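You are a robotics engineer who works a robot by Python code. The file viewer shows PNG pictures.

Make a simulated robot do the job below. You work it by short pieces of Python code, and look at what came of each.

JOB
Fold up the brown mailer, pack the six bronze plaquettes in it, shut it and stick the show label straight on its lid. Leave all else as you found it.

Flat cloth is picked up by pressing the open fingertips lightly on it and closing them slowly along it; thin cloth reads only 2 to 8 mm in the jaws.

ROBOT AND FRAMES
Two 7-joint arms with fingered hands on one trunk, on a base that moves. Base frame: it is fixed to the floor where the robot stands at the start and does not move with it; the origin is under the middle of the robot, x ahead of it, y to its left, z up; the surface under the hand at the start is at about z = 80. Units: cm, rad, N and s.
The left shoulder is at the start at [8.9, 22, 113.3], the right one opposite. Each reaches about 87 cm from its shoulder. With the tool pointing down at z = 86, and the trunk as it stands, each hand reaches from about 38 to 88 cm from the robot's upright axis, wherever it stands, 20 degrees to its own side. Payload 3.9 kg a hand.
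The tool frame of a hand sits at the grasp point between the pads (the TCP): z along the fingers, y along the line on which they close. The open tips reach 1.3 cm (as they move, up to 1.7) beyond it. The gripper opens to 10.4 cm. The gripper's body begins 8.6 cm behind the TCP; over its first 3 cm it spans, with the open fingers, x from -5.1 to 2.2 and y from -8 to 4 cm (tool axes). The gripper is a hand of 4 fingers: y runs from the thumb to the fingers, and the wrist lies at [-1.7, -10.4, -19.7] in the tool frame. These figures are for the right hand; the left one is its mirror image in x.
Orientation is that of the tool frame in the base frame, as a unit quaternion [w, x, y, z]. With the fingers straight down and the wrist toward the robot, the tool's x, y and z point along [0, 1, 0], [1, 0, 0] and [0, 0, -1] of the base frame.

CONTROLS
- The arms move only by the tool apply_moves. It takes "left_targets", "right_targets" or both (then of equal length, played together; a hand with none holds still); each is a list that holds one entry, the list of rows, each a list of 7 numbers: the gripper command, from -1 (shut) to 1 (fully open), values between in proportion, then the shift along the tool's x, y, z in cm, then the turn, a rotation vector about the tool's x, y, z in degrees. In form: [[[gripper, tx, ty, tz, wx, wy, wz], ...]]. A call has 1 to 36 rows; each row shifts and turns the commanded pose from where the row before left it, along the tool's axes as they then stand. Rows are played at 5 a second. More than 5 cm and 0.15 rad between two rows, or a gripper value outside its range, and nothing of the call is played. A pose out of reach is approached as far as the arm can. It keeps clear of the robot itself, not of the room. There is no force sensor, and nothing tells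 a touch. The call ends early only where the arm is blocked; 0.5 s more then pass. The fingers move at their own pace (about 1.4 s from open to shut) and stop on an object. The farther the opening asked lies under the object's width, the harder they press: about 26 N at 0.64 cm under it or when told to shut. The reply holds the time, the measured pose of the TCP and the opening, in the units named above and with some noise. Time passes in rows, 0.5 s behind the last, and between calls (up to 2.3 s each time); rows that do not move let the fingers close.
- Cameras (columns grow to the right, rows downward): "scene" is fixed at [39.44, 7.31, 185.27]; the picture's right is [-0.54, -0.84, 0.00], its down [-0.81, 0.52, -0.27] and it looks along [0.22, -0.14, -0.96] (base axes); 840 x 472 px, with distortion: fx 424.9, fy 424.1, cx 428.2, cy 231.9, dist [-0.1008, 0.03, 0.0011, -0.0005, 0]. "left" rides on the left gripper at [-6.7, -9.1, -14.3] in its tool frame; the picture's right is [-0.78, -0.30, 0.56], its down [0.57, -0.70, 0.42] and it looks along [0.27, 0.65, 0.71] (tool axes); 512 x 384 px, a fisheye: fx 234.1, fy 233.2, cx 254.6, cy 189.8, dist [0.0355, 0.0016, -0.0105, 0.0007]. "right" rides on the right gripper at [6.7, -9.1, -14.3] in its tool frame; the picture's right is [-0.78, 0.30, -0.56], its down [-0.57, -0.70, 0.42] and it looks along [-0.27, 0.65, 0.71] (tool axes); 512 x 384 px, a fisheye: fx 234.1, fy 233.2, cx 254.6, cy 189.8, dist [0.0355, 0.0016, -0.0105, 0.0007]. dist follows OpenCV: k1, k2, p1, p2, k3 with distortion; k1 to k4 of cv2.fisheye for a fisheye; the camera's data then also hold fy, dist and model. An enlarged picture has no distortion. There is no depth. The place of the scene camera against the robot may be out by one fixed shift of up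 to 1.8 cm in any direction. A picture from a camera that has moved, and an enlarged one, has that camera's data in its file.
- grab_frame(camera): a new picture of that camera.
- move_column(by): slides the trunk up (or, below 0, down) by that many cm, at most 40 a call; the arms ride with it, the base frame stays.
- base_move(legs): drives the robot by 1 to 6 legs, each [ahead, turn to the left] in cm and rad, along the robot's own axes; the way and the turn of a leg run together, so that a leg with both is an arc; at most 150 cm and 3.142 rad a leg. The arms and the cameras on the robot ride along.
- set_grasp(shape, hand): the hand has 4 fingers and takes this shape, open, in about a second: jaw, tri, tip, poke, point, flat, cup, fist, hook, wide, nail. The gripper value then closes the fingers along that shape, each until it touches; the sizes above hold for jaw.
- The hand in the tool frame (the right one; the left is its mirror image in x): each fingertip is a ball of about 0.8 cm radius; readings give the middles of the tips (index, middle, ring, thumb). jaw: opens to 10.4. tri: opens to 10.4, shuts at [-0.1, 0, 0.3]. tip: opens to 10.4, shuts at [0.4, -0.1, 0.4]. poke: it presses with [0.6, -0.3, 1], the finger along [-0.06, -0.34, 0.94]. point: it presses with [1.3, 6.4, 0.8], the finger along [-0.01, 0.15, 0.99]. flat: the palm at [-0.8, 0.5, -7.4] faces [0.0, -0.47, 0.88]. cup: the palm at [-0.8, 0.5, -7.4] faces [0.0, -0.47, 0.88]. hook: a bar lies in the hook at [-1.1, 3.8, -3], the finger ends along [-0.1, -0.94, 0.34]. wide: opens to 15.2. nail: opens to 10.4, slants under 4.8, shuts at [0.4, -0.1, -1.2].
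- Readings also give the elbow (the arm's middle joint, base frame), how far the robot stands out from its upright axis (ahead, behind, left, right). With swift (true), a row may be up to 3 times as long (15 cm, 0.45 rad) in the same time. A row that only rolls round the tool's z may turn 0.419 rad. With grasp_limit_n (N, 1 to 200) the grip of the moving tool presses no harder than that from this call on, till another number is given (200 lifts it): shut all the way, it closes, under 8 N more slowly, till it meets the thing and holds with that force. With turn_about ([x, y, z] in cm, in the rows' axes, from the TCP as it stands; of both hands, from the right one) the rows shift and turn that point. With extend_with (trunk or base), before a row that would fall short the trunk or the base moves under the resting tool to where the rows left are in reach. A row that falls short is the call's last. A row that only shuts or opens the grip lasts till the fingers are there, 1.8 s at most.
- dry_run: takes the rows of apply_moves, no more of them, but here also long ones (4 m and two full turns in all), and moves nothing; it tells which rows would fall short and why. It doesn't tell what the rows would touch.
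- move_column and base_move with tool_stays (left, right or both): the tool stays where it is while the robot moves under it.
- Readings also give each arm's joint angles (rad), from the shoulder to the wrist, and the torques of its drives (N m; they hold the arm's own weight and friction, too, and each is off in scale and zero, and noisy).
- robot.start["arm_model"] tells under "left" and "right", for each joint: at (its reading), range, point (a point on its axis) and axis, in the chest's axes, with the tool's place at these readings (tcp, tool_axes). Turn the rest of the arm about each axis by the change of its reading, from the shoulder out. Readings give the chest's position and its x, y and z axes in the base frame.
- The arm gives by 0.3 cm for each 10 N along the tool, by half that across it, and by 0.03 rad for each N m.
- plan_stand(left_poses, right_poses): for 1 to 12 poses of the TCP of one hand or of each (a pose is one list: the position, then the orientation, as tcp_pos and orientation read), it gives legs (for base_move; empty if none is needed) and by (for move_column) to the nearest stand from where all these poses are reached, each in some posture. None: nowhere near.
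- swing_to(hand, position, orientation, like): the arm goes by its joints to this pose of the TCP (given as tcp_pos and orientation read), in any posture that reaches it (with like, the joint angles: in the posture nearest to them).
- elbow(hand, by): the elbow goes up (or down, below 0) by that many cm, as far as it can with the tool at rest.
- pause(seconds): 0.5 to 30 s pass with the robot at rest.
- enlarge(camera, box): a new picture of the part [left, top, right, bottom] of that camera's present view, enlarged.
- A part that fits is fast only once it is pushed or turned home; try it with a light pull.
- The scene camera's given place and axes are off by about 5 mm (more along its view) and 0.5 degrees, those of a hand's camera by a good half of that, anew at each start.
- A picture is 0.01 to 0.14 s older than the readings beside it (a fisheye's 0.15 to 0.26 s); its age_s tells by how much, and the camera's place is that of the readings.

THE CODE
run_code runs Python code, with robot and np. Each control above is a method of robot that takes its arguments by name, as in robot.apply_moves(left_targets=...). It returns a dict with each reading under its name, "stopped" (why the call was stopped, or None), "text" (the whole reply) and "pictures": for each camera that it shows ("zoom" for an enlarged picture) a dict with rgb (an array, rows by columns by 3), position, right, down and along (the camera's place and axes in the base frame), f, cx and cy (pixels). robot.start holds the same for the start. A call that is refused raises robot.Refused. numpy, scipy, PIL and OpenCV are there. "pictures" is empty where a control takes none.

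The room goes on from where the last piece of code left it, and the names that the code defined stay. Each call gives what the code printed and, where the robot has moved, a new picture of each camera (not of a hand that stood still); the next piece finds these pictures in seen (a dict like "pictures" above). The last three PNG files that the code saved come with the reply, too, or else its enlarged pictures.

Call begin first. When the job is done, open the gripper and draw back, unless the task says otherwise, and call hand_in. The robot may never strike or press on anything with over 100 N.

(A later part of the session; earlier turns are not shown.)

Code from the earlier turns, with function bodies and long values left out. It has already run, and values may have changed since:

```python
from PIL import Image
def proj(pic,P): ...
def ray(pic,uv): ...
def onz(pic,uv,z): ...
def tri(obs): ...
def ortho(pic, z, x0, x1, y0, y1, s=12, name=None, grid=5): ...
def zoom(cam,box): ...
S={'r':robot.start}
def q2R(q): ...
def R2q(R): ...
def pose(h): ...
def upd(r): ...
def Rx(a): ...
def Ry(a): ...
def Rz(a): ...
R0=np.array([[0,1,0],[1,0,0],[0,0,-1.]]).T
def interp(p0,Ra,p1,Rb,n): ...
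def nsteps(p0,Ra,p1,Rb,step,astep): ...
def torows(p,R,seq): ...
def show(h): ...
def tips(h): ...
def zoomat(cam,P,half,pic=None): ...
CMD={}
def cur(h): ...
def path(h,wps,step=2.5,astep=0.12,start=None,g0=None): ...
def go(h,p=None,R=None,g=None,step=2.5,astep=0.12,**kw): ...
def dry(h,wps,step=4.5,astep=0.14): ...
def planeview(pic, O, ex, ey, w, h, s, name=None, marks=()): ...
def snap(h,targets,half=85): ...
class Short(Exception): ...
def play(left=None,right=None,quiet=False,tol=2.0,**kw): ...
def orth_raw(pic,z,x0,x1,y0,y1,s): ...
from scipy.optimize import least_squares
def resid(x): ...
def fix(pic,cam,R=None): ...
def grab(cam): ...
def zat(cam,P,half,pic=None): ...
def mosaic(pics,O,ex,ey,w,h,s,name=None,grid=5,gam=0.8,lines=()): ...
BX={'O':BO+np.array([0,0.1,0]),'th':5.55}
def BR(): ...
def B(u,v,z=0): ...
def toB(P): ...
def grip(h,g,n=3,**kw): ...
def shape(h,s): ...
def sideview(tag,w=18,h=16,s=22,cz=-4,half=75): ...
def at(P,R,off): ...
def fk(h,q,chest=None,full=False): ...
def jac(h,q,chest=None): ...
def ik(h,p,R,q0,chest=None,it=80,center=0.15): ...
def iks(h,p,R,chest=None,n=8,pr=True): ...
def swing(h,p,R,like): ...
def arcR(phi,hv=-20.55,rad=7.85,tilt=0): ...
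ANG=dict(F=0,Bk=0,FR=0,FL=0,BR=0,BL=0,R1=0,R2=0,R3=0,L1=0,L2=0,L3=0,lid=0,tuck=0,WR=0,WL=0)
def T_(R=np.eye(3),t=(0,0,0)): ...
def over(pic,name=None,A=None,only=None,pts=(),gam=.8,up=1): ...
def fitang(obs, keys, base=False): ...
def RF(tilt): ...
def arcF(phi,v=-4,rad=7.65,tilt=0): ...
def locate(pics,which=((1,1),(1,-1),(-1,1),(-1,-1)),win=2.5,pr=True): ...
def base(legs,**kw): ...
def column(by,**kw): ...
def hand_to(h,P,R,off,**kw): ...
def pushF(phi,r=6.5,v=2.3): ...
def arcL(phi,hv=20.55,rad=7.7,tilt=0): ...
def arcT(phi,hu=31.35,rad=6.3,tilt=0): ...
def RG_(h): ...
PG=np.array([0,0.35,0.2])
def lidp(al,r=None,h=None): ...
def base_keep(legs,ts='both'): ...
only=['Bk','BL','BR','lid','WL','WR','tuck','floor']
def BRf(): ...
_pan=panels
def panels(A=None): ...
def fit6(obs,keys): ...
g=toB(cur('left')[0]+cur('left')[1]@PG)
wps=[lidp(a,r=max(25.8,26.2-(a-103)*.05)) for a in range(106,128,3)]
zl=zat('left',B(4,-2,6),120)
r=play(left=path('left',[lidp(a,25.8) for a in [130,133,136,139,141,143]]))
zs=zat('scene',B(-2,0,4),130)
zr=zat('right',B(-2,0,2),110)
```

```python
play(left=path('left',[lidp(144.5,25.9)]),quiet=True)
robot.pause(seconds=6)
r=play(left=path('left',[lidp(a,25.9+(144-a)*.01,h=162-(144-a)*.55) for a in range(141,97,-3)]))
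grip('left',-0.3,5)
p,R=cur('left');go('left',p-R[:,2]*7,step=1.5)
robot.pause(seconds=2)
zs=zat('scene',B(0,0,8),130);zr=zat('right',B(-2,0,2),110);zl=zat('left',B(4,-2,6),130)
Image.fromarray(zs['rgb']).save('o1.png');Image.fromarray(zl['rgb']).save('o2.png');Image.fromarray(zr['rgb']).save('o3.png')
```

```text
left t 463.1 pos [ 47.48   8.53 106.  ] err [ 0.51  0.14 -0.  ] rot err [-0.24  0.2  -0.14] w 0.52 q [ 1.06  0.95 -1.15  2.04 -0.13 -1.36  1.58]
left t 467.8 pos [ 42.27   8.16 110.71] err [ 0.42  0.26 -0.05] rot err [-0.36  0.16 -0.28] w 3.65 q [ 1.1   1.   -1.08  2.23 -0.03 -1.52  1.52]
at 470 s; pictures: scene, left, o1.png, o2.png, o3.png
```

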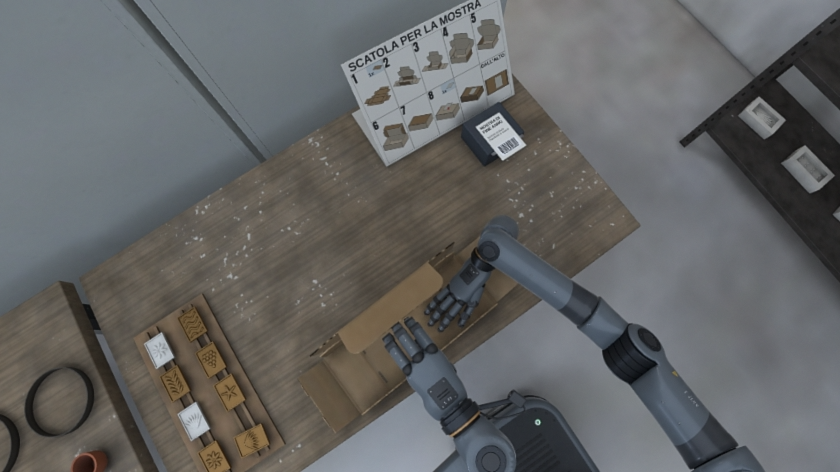

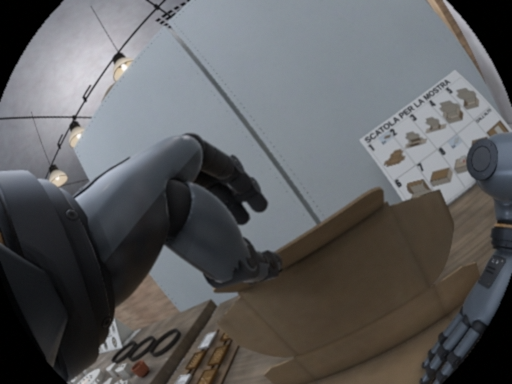

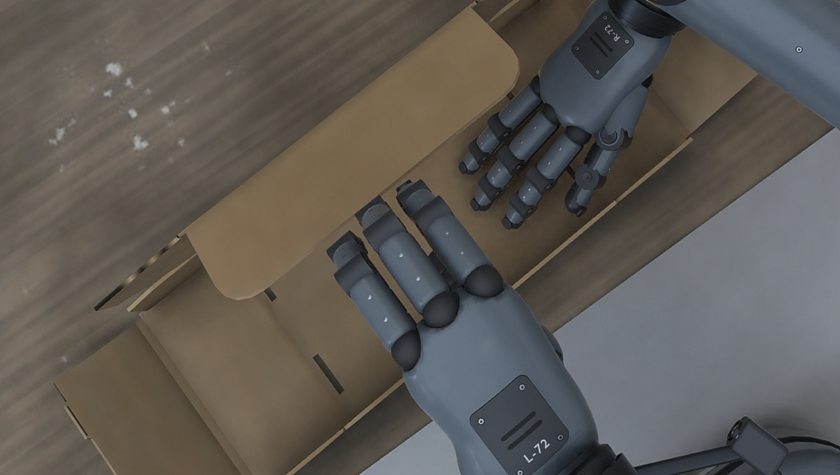

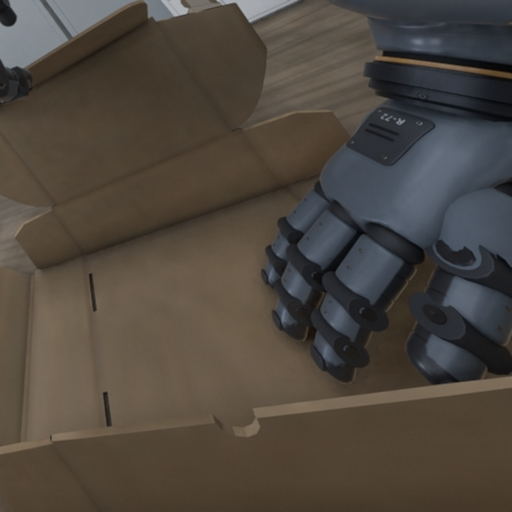

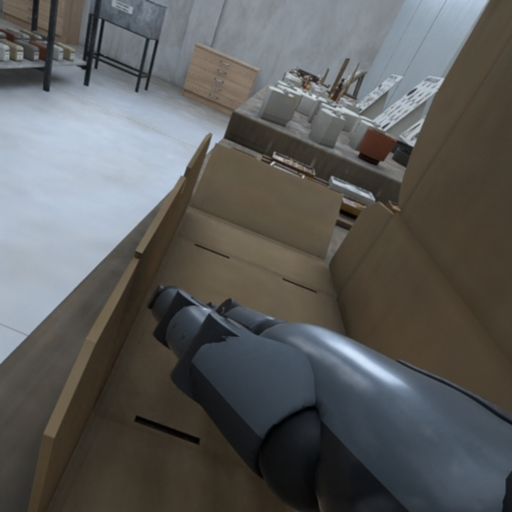

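```python
ANG.update(Bk=88,lid=2)
fit6([(zs,(328,373),'floor',(-4.2,11.72)),(zs,(616,203),'F',(7.78,12.07)),(zs,(345,428),'F',(7.78,-12.07)),(zs,(185,230),'lid',(15.55,11.3)),(zs,(473,3),'lid',(15.55,-11.3)),
(zl,(93,292),'floor',(4.2,11.72)),(zl,(240,128),'Bk',(7.78,-12.07)),(zl,(49,209),'Bk',(7.78,12.07)),(zl,(51,437),'F',(7.78,-12.07)),(zl,(163,19),'lid',(15.55,-11.3)),
(zr,(167,430),'floor',(-4.2,-11.72)),(zr,(212,251),'floor',(-4.2,11.72)),(zr,(300,286),'floor',(4.2,11.72)),(zr,(137,257),'F',(7.78,12.07)),(zr,(394,213),'Bk',(7.78,12.07))],['F','Bk','lid'])
fitang([(zs,(96,309),'WL',(6.9,-12.45)),(zs,(128,309),'BL',(7.5,-5.95)),(zl,(236,3),'WR',(6.9,12.45)),(zl,(335,113),'BR',(7.5,5.95))],['WL','BL','WR','BR'])
over(zs,'o1.png');
```

```text
{'F': 88.7, 'Bk': 92.7, 'lid': 2.0} res [0.07 0.17 0.08 0.26 0.45 0.29 0.3  0.25 0.39 0.62 0.37 0.09 0.22 0.13 0.23] {'O': array([44.48,  8.35, 80.  ]), 'th': np.float64(6.24), 'rx': np.float64(1.18), 'ry': np.float64(2.08), 'dz': np.float64(-0.19)}
{'WL': -6.2, 'BL': -2.4, 'WR': -1.0, 'BR': 4.6} res [0.26 0.2  0.26 0.05]
at 470 s; pictures: o1.png
```

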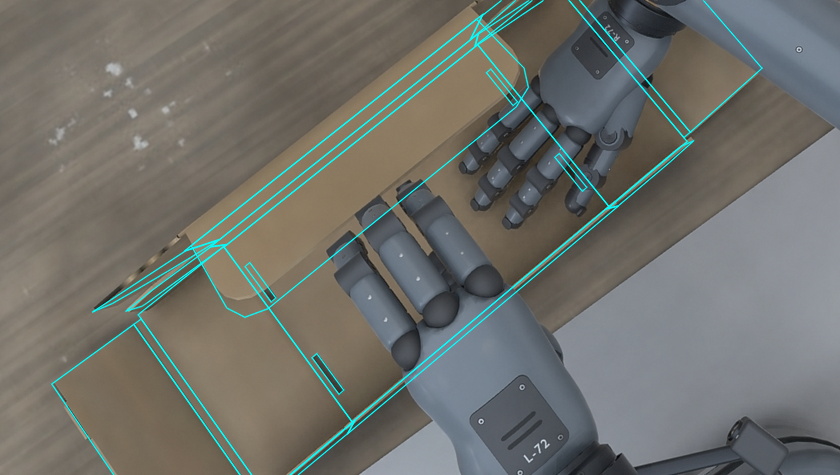

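```python
ANG.update(F=90.8,Bk=90.5,lid=2,WL=-2,WR=0,BL=0,BR=2)
play(left=path('left',[(B(-10,18,32),BR()@Rz(-20)@Ry(-15)@R0),(B(-12,28,20),BR()@Rz(-60)@R0)]))
shape('left','point')
base_keep([[11,0]],'right')
grip('left',1);print(S['r']['left_fingertips'])
IP={'left':np.array(S['r']['left_fingertips'][0])}
zs=zat('scene',B(0,0,0),110);zl=zat('left',B(2,12,3),100)
locate([zs,zl],win=1.2);over(zl,'o1.png')
def SG(h): return 1 if h=='left' else -1
def RPt(h,yaw,tilt): return BR()@Rz(-SG(h)*yaw)@Ry(-tilt)@R0
def earB(h,a,r=6.0,z=4.0,off=.95):
    s=SG(h);t=np.radians(a)
    R=RPt(h,90-np.clip((a-30)/3,0,30),22)
    return at(B(8-r*np.sin(t)+off*np.cos(t),s*(12.07+r*np.cos(t)+off*np.sin(t)),z),R,IP[h]),R
p,R=earB('left',-8,6.3)
dry('left',[(p+BR()@[0,7,10],R),(p+BR()@[0,5,2],R),(p,R)]+[earB('left',a) for a in range(0,123,20)])
```

```text
left t 473.3 pos [29.87 34.96 99.8 ] err [ 0.36  0.08 -0.2 ] rot err [-0.58  0.29 -0.38] w 3.65 q [ 0.95  1.97 -0.88  2.03  2.35 -0.97 -0.71]
base [-7.79, -0.05, 0.003] None []
right moved [ 0.13 -0.12  0.05] err [0.6  0.38 0.89] [ 3.96 -2.04 -0.07] [ 0.63  0.59 -0.55  1.58  1.62 -1.56 -0.76]
[[-1.37, 6.27, -0.01], [1.02, -0.75, -5.62], [3.0, -1.03, -6.21], [-1.9, 3.03, -2.65]]
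moved [ 0.07 -0.18] 0.15 res [0.19 0.06 0.3  0.08 0.21] {'O': array([44.57,  8.18, 80.  ]), 'th': np.float64(6.38442160758879), 'rx': 0, 'ry': 0, 'dz': 0}
left every row is in reach
left fingertips at the last pose, as now bent (base frame): [[45.9, 18.3, 84.0], [42.7, 26.7, 86.5], [44.0, 28.2, 86.9], [43.0, 21.2, 85.1]]
at 479 s; pictures: scene, left, o1.png
```

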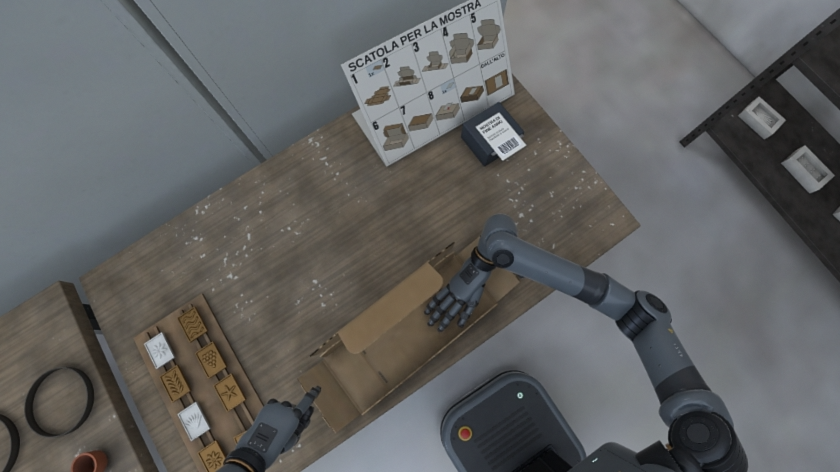

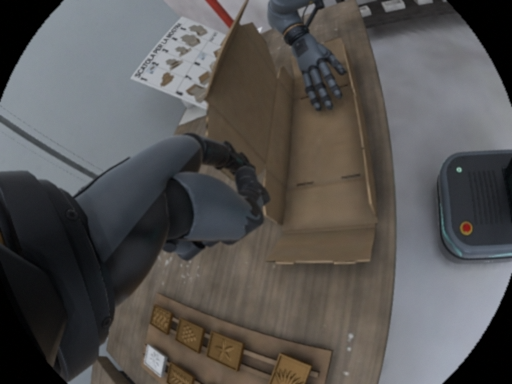

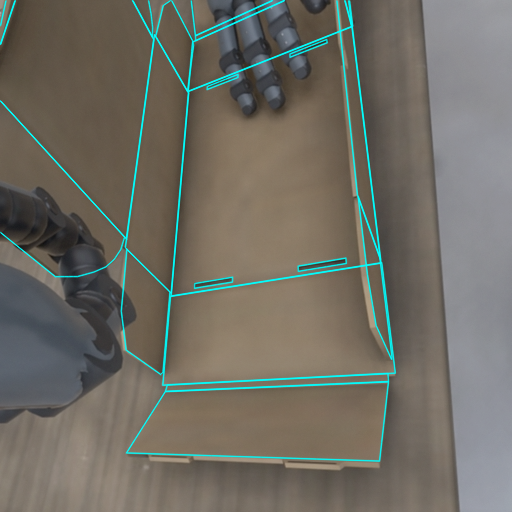

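```python
def earB(h,a,r=6.0,z=4.0,off=.95):
    s=SG(h);t=np.radians(a)
    R=RPt(h,90-np.clip((a-30)/3,0,30),8)
    return at(B(8-r*np.sin(t)+off*np.cos(t),s*(12.07+r*np.cos(t)+off*np.sin(t)),z),R,IP[h]),R
p,R=earB('left',-10,6.2)
play(left=path('left',[(p+BR()@[0,7,12],R),(p+BR()@[0,4,3],R),(p,R)]))
r=play(left=path('left',[earB('left',a) for a in range(-4,93,6)]));print(np.array(r['left_joint torques']))
zs=zat('scene',B(2,10,3),70);over(zs,'o1.png',dict(BL=92),only=['BL','Bk','floor']);
zr=zat('right',B(4,12,3),60);over(zr,'o2.png',dict(BL=92),only=['BL','Bk','floor']);
```

```text
left t 481.8 pos [53.17 33.44 83.24] err [-0.01 -0.07  0.12] rot err [-0.27  0.08 -0.07] w 0.0 q [ 0.95  1.15 -0.93  1.14  2.24 -1.33 -1.45]
left t 485.7 pos [43.42 27.43 83.11] err [-0.08  0.15 -0.01] rot err [-0.44  0.27 -0.29] w 0.0 q [ 0.71  1.61 -0.97  1.98  2.19 -0.65 -0.92]
[11.93 14.77  9.43  1.42  0.08  0.54  0.21]
at 486 s; pictures: scene, left, o1.png, o2.png
```

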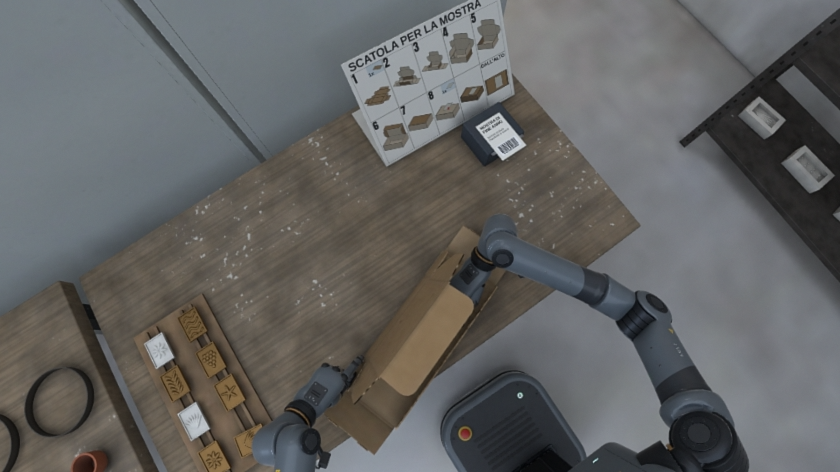

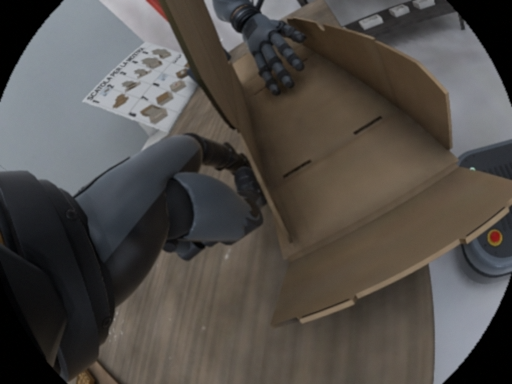

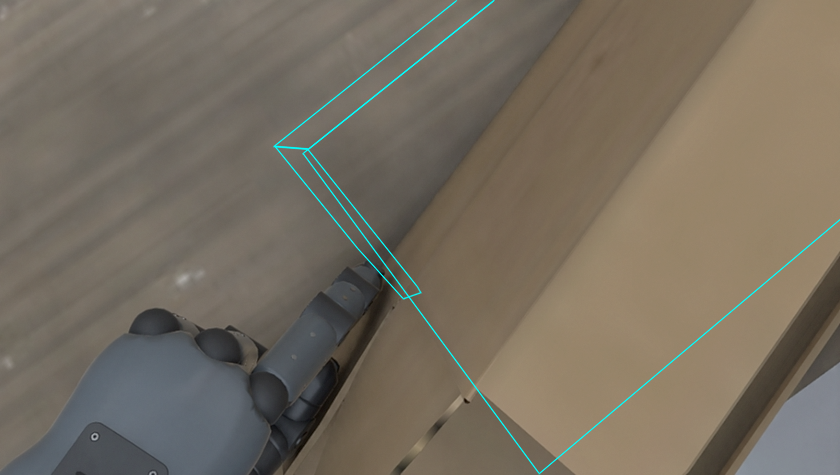

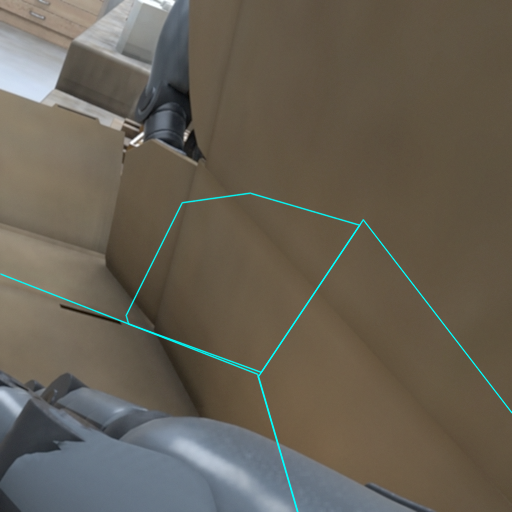

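```python
zl=fix(zoom('left',[250,190,340,280]),'left')
zl2=fix(zoom('left',[260,90,470,290]),'left')
zs=zat('scene',B(-3,2,3),130)
```

```text
at 486 s; pictures: 574_zoom.png, 575_zoom.png, 577_zoom.png
```

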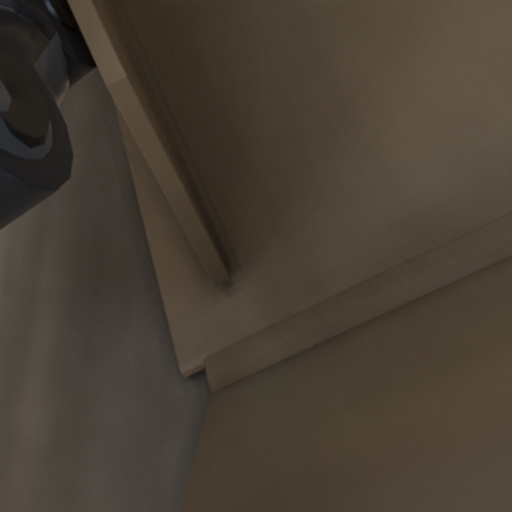

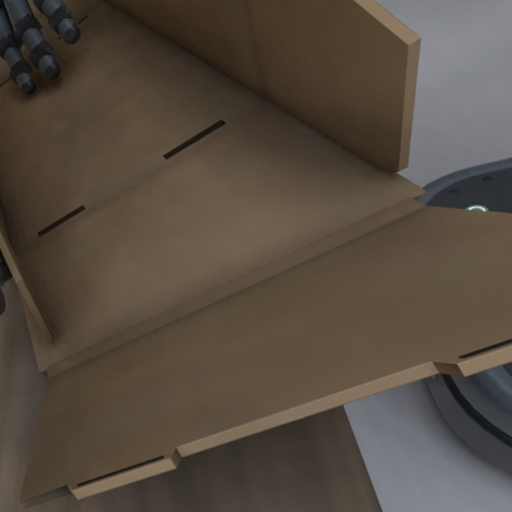

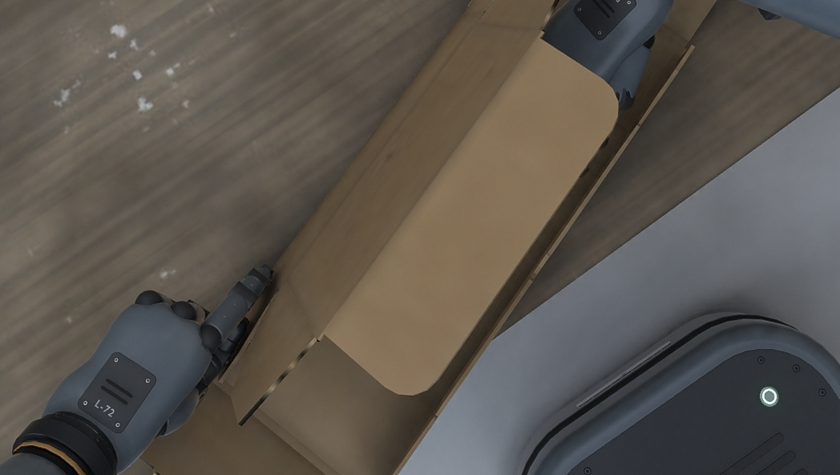

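```python
p,R=cur('left')
play(left=path('left',[(p+[4,3,0],R),(p+[5,10,8],R),(p+[-6,12,18],Rz(-40)@R0)],1.5))
p,R=cur('right')
play(right=path('right',[(p+[0,0,1.5],R)],.4)+path('right',[(p+[0,-2,6],R),(p+[-2,-8,14],R),([38,-26,102],Rz(45)@R0)],1.5,start=(p+[0,0,1.5],R)))
shape('left','jaw');shape('right','jaw')
zs=zat('scene',B(-3,2,3),130);zr=zat('right',B(-2,0,2),110)
```

```text
left t 490.7 pos [ 37.51  39.37 101.03] err [ 0.01  0.09 -0.09] rot err [0.   0.   0.16] w 9.62 q [ 0.83  2.23 -0.84  2.12  2.46 -0.84 -0.65]
right t 496.3 pos [ 37.77 -27.04 101.44] err [-0.23 -1.04 -0.56] rot err [ 4.19 -1.86  0.03] w 9.59 q [ 0.08  1.12  0.36  2.35  1.59 -1.47 -0.04]
at 499 s; pictures: scene, right, left, 583_zoom.png, 585_zoom.png
```

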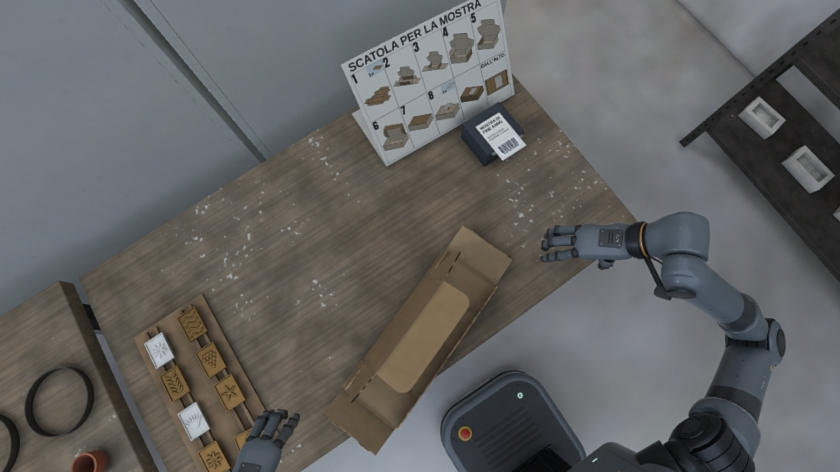

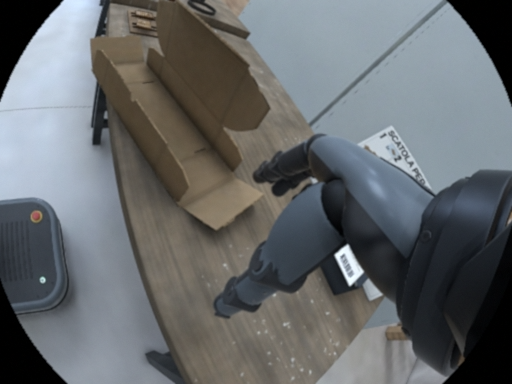

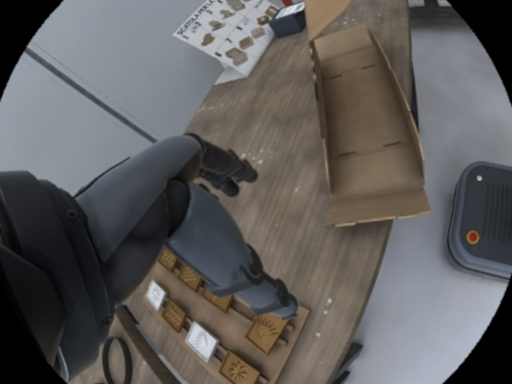

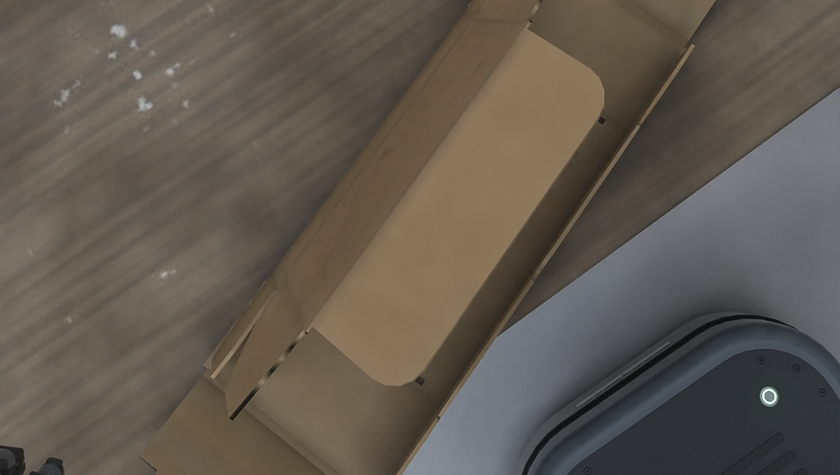

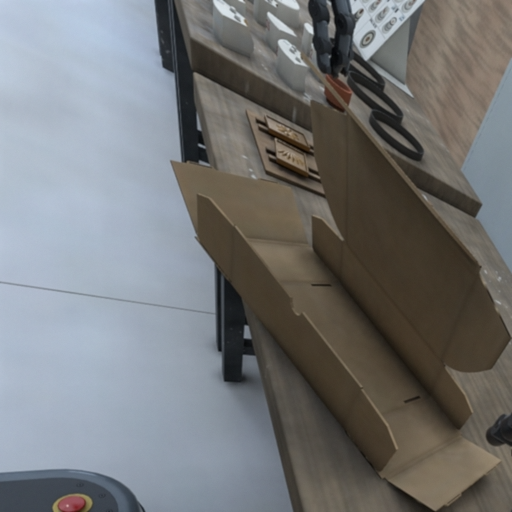

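```python
CMD.clear()
def base_keep(legs,ts='both'): return base(legs,tool_stays=ts)
zl=fix(zoom('left',[270,10,470,240]),'left')
BX['th']=27;BX['O']=np.array([42,8,80.])
fitang([(zs,(638,124),'F',(7.78,12.07)),(zs,(438,415),'F',(7.78,-12.07)),(zs,(310,330),'lid',(15.55,11.3)),(zs,(529,25),'lid',(15.55,-11.3)),
(zr,(411,400),'floor',(4.2,-11.72)),(zr,(321,285),'floor',(4.2,11.72)),(zr,(362,388),'F',(7.78,12.07)),(zr,(234,225),'F',(7.78,-12.07)),(zr,(344,241),'Bk',(7.78,12.07)),(zr,(446,367),'Bk',(7.78,-12.07))],['F','Bk','lid'],base=True)
locate([zl,zr],win=1.2)
over(zs,'o1.png');over(zl,'o2.png');over(zr,'o3.png');
```

```text
{'F': 92.6, 'Bk': 102.6, 'lid': 3.4} res [0.12 0.06 0.25 0.26 0.14 0.05 0.1  0.14 0.17 0.14] {'O': array([42.14,  6.67, 80.  ]), 'th': np.float64(21.222048257489924), 'rx': 0, 'ry': 0, 'dz': 0}
moved [0.15 0.05] 0.1 res [0.12 0.04 0.19 0.04 0.17] {'O': array([42.26,  6.77, 80.  ]), 'th': np.float64(21.32540201370415), 'rx': 0, 'ry': 0, 'dz': 0}
at 501 s; pictures: o1.png, o2.png, o3.png
```

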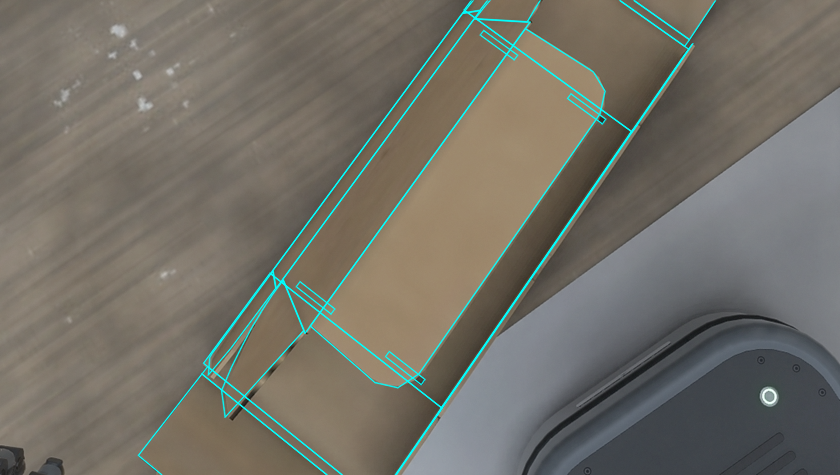

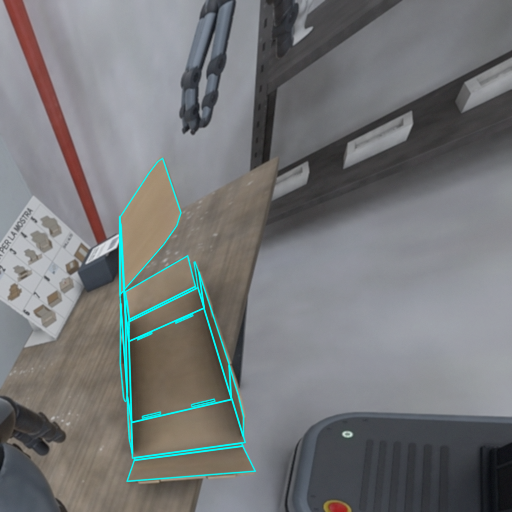

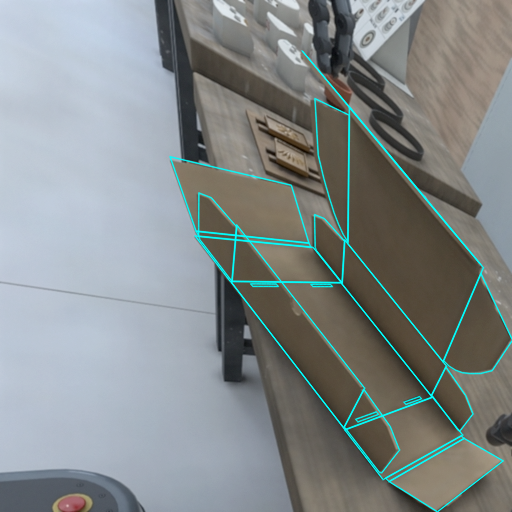

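```python
Rg=BR()@R0
wps=[(B(-14,-12,16),Rg,0.1),(B(-8.3,-4,12),Rg,0.1),(B(-8.0,-4,5.8),Rg,0.1)]
O1=np.array([50,4,80.]);p1=O1+np.array([-8,-4,5.8])
dry('right',wps+[(p1,R0)])
play(right=path('right',wps,2))
r=play(right=path('right',[(None,None,-1,8),(None,None,-1,3)]),grasp_limit_n=12);print(r['right_fingertips'])
go('right',p1,R0,step=.6,astep=.025)
BX['O']=O1;BX['th']=0.
zl=zat('left',B(0,3,2),90);zr=zat('right',B(0,8,0),90)
locate([zl,zr],win=3);locate([zl,zr],win=1.2)
```

```text
right right hand would fall short: row 3, 4, 5, 13 (row 3: joint 1, 4 at its end (1 is at the shoulder); short by 2.9 cm and 0.07 rad; another posture of the arm reaches the last pose; with extend_with the robot looks for a place from which the rows are in reach)
right fingertips at the last pose, as now bent (base frame): [[48.0, 1.0, 85.5], [48.1, -1.3, 85.4], [48.1, -3.7, 85.8], [36.0, -0.1, 85.7]]
['right hand out of reach, approached as far as the arm can: row 5 (row 5: joint 1, 4 at its end (1 is at the shoulder); short by 1.0 cm and 0.017 rad)']
STOPPED None
right wanted [36.27  0.14 85.8 ]
right t 505.4 pos [ 35.98 -19.24  99.  ] x [-0.57  0.82  0.02] y [0.82 0.57 0.04] z [ 0.02  0.04 -1.  ] w 8.16 q [-0.929, 1.88, 1.03, 2.515, 1.536, -0.745, 0.499] elb [0.65, -49.61, 122.15]
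Traceback (most recent call last):
  File "code74", line 6, in <module>
    play(right=path('right',wps,2))
    ~~~~^^^^^^^^^^^^^^^^^^^^^^^^^^^
  File "code14", line 23, in play
    raise Short()
Short
at 506 s; pictures: scene, right
```

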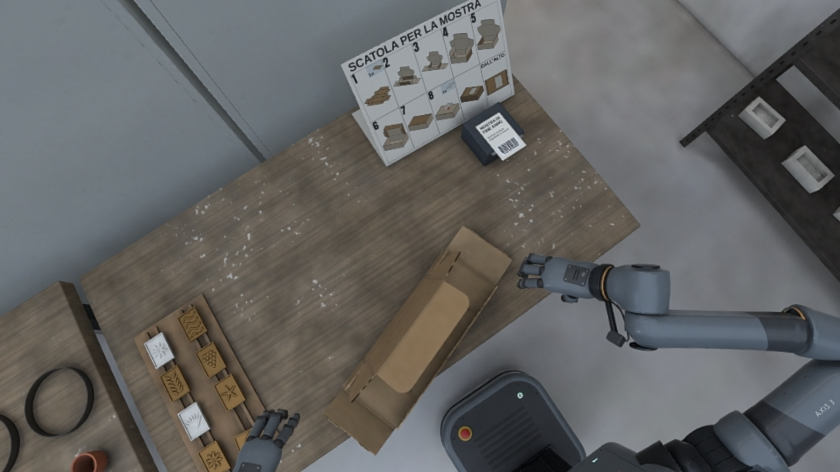

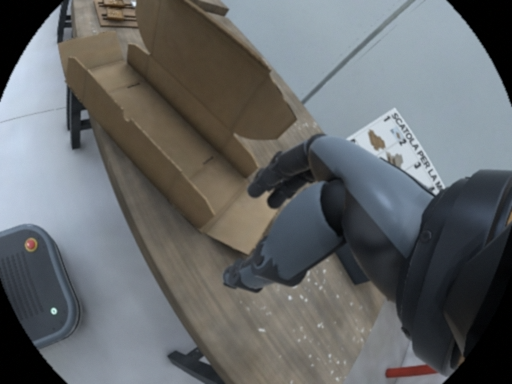

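```python
_play=play
def play(left=None,right=None,check=True,**kw):
    if check:
        a={}
        for h,s in(('left',left),('right',right)):
            if s:
                if len(s)>36:
                    idx=np.unique(np.linspace(0,len(s)-1,36).round().astype(int));s=[s[i] for i in idx]
                a[h]=list(s)
        n=max(len(s) for s in a.values())
        t=robot.dry_run(**{h+'_targets':[torows(*cur(h),s+[s[-1]]*(n-len(s)))] for h,s in a.items()})['text']
        if 'short' in t or 'every row is in reach' not in t:
            print('DRY:',t.split('\n')[0:2]);raise Short()
    return _play(left=left,right=right,**kw)
def elbow(h,by):
    r=upd(robot.elbow(hand=h,by=by));print(h,'elbow',r[h+'_elbow'],np.array(r[h+'_joint angles']),r['stopped'])
go('right',[40,-26,99],Rz(35)@R0,1)
base([[-6,0]])
q,e,m=ik('right',np.array([36,-22,97.]),Rz(30)@R0,[.4,.8,-.4,2.2,.8,-1.5,.4]);print(q,m)
swing('right',[36,-22,97],Rz(30)@R0,q)
dry('right',wps+[(p1,R0)])
```

```text
right t 508.9 pos [ 39.99 -25.97  98.95] err [-0.01  0.03 -0.05] rot err [-0.05 -0.1  -0.03] w 10.35 q [-0.91  1.89  0.99  2.3   1.75 -0.78  0.18]
base [-14.04, 0.17, -0.004] None []
[ 0.38  1.53 -0.27  2.39  1.35 -1.06  0.48] 0.1268605824174971
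right t 513.8 pos [ 35.99 -21.88  96.93] x [-0.5   0.87  0.  ] y [0.87 0.5  0.  ] z [ 0.  0. -1.] w 10.34 q [0.374, 1.51, -0.258, 2.381, 1.339, -1.077, 0.468] elb [0.52, -50.6, 111.38]
right every row is in reach
right fingertips at the last pose, as now bent (base frame): [[47.8, 1.2, 85.5], [48.0, -1.1, 85.4], [47.9, -3.5, 85.8], [35.9, 0.0, 85.7]]
at 514 s; pictures: scene, right, left
```

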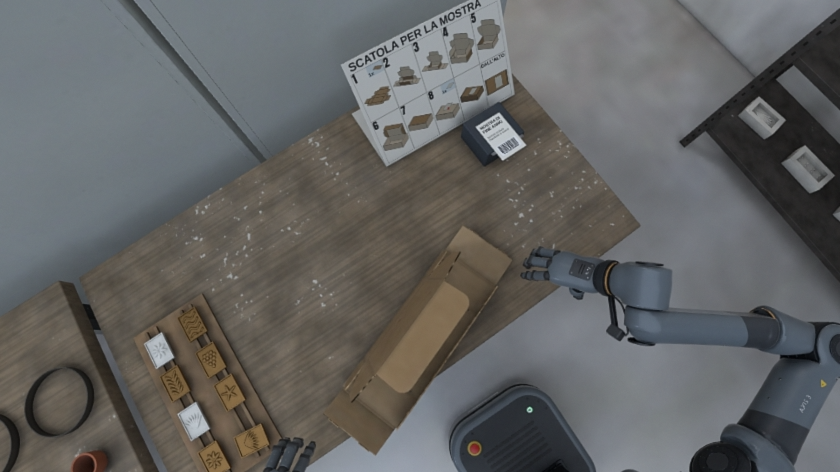

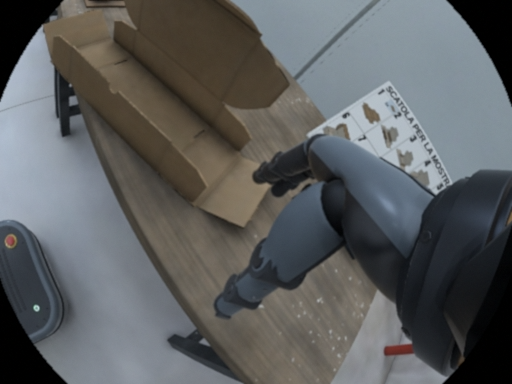

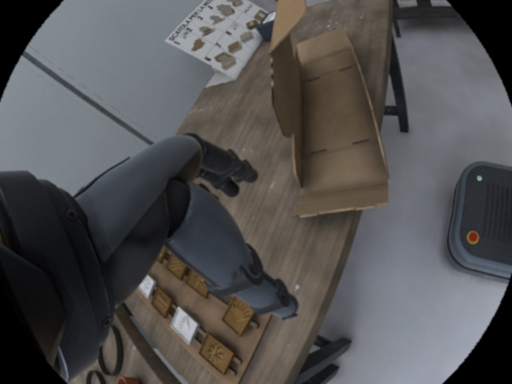

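```python
play(right=path('right',wps,2))
r=play(right=path('right',[(None,None,-1,8),(None,None,-1,3)]),grasp_limit_n=12);print(r['right_fingertips'])
go('right',p1,R0,step=.6,astep=.025)
BX['O']=O1;BX['th']=0.
zl=zat('left',B(0,3,2),90);zr=zat('right',B(0,8,0),90)
locate([zl,zr],win=3);locate([zl,zr],win=1.2)
```

```text
right t 520.1 pos [36.27  0.12 85.79] err [ 0.   -0.02 -0.01] rot err [0.22 0.12 0.12] w 5.64 q [ 0.83  0.79 -1.1   2.2   0.53 -1.37  1.11]
right t 525.4 pos [36.25  0.11 85.81] err [-0.02 -0.03  0.01] rot err [0.16 0.03 0.44] w 0.0 q [ 0.83  0.79 -1.1   2.2   0.53 -1.37  1.11]
[[0.65, 0.7, 0.44], [-1.04, 0.82, 0.32], [-2.93, 0.64, 0.08], [0.02, -0.71, 0.31]]
right t 529.1 pos [42.    0.02 85.72] err [ 0.    0.02 -0.08] rot err [-0.08  0.08  0.  ] w 0.0 q [ 0.91  0.62 -1.1   1.97  0.46 -1.55  1.36]
moved [-0.5 -0.1] -1.22 res [0.05 0.04 0.05] {'O': array([49.5,  3.9, 80. ]), 'th': np.float64(-1.2193939696112257), 'rx': 0, 'ry': 0, 'dz': 0}
moved [0.   0.01] 0.0 res [0.05 0.03 0.05] {'O': array([49.5 ,  3.91, 80.  ]), 'th': np.float64(-1.2193939696112235), 'rx': 0, 'ry': 0, 'dz': 0}
at 530 s; pictures: scene, right, 604_zoom.png, 606_zoom.png
```

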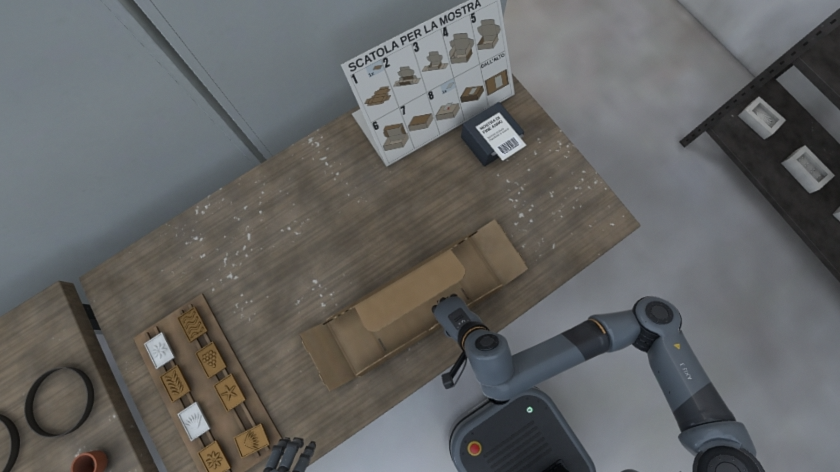

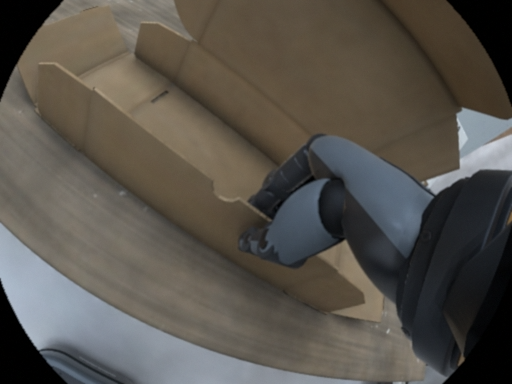

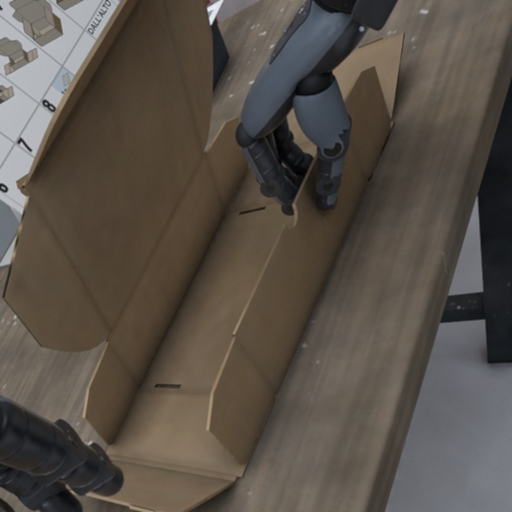

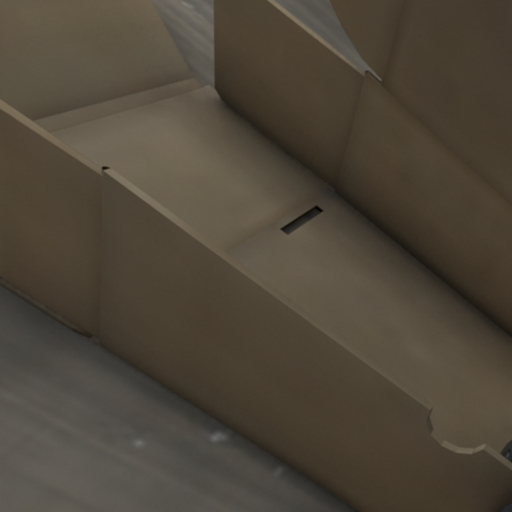

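```python
go('right',B(-8.1,-4,5.8),BR()@R0,step=.3)
go('left',B(-14,28,20),Rz(-40)@R0)
shape('left','point');grip('left',1)
Rp=RPt('left',45,15)
def pt(h,u,v,z,R): return at(B(u,v,z),R,IP[h]),R
play(left=path('left',[pt('left',-2,14,15,Rp),pt('left',2,9.5,11,Rp),pt('left',4.6,9.5,9,Rp)],2))
play(left=path('left',[pt('left',7.9,9.5,9,Rp)],.4))
robot.pause(seconds=2)
z1=zat('scene',B(3,0,10),110)
play(left=path('left',[pt('left',3,10,10,Rp),pt('left',-4,18,16,Rp)],1.2))
robot.pause(seconds=2)
zs=zat('scene',B(3,0,10),110);zl=zat('left',B(2,5,5),110);zr=zat('right',B(0,8,2),110)
locate([zl,zr],win=1.2)
ANG.update(Bk=90,lid=0,F=90,BL=3)
over(z1,'o1.png');over(zs,'o2.png');over(zl,'o3.png');
```

```text
right t 533.2 pos [41.37  0.14 85.8 ] err [0.05 0.06 0.  ] rot err [0.   0.   0.17] w 0.0 q [ 0.9   0.62 -1.1   1.99  0.45 -1.58  1.38]
left t 534.8 pos [ 36.11  32.16 100.04] err [ 0.01 -0.04  0.04] rot err [0.01 0.26 0.05] w 9.37 q [ 0.78  1.99 -0.7   2.18  2.11 -0.81 -0.26]
left t 540.8 pos [51.06 18.6  87.37] err [-0.04 -0.03  0.  ] rot err [0.3  0.21 0.04] w 9.6 q [ 0.82  1.22 -0.92  1.81  1.5  -0.58 -0.15]
left t 543.0 pos [54.41 18.48 87.24] err [ 0.01 -0.08 -0.13] rot err [ 0.28 -0.06 -0.04] w 0.0 q [ 0.89  1.13 -0.93  1.65  1.56 -0.62 -0.25]
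left t 548.5 pos [42.6  27.21 94.37] err [-0.09 -0.1   0.  ] rot err [ 0.32 -0.15  0.08] w 9.59 q [ 0.6   1.7  -0.66  2.07  2.   -0.56 -0.43]
too few [[ 4.2  11.72]] [[ 4.55 11.25]]
at 551 s; pictures: scene, right, left, o1.png, o2.png, o3.png
```

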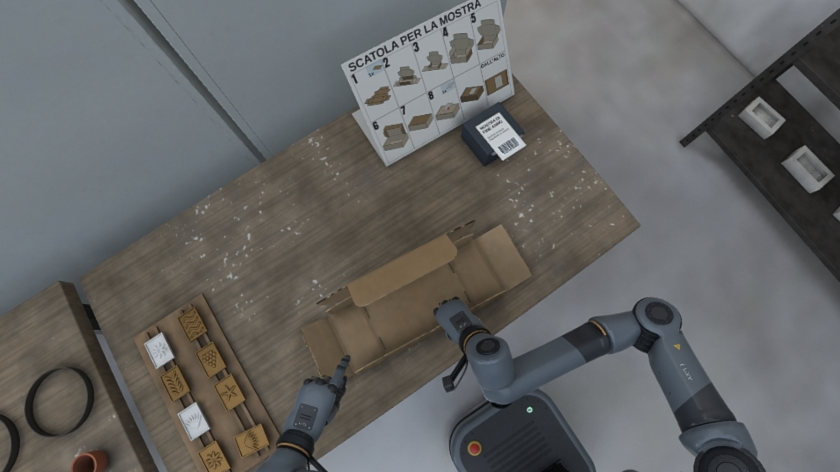

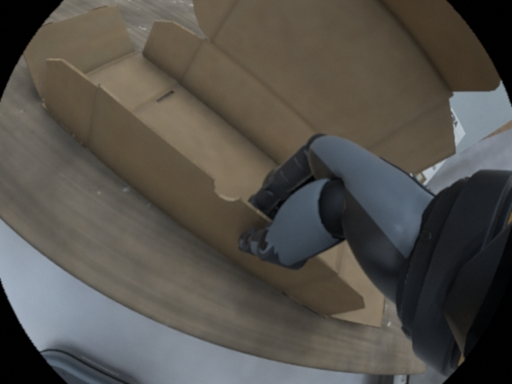

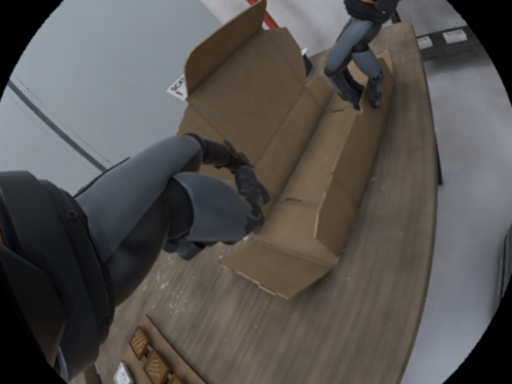

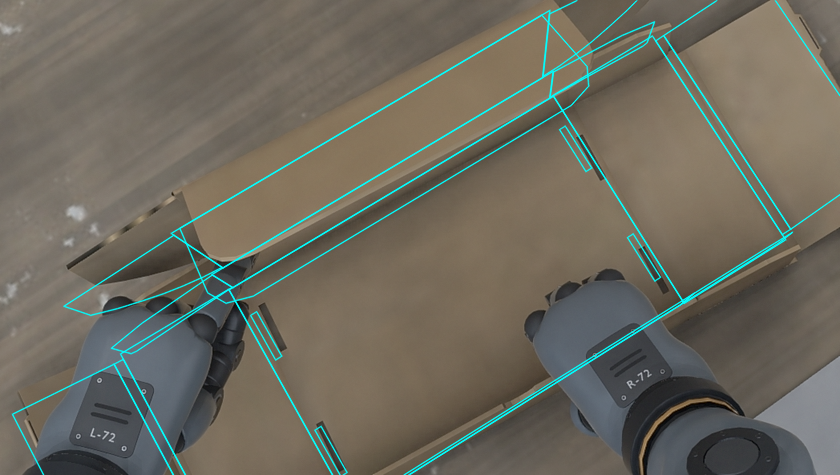

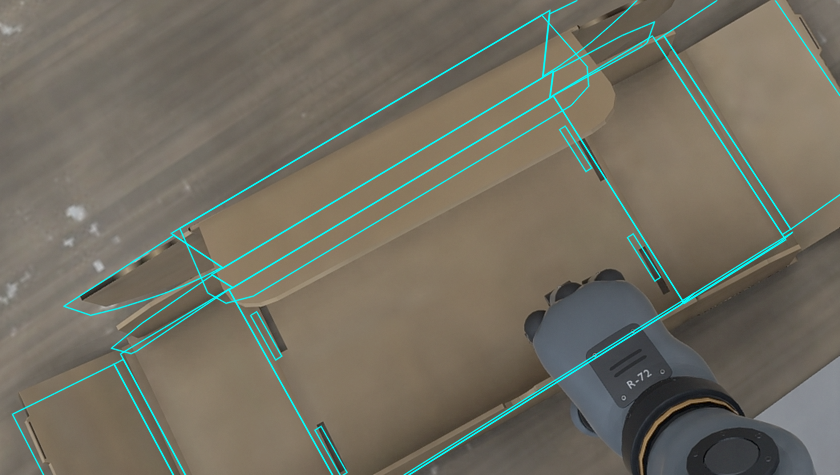

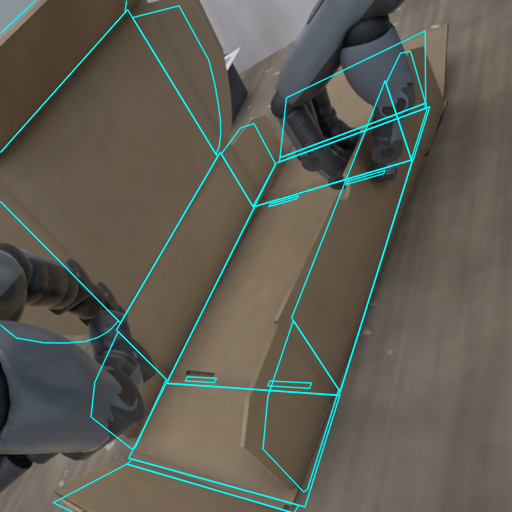

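```python
grip('right',-0.2,5)
p,R=cur('right');play(right=path('right',[(p+[0,0,5],R),(B(-12,-22,16),Rz(40)@R0)],2),left=path('left',[(B(-8,30,18),Rz(-50)@R0)]))
BX['th']-=2.5
ims=[];Z=[]
for k in range(3):
    zs=zat('scene',B(1,0,10),110);Z.append(zs)
    if k==0: locate([zs],win=2);locate([zs],win=1.2)
    print(S['r']['time']);ims.append(over(zs,None,dict(Bk=90,lid=0,F=90),only=['F','Bk','lid','floor']))
    if k<2: robot.pause(seconds=25)
Image.fromarray(np.vstack([ims[0],ims[2]])).save('o1.png')
```

```text
left t 556.2 pos [42.01 33.95 98.06] err [-0.13 -0.12  0.06] rot err [-0.03 -0.25 -0.23] w 9.59 q [ 0.79  1.68 -0.68  1.87  2.04 -1.02 -0.51]
right t 556.2 pos [ 37.03 -17.9   96.03] err [-0.01 -0.07  0.03] rot err [ 0.21 -0.1  -0.05] w 4.13 q [ 0.54  1.37 -0.43  2.33  1.33 -1.11  0.33]
moved [-0.51 -0.37] -0.78 res [0.01 0.13 0.12] {'O': array([48.97,  3.57, 80.  ]), 'th': np.float64(-4.502724752925313), 'rx': 0, 'ry': 0, 'dz': 0}
moved [0.03 0.  ] 0.04 res [0.03 0.13 0.04 0.12] {'O': array([48.99,  3.57, 80.  ]), 'th': np.float64(-4.463832047406472), 'rx': 0, 'ry': 0, 'dz': 0}
556.2
556.2
556.2
at 606 s; pictures: scene, right, left, o1.png
```

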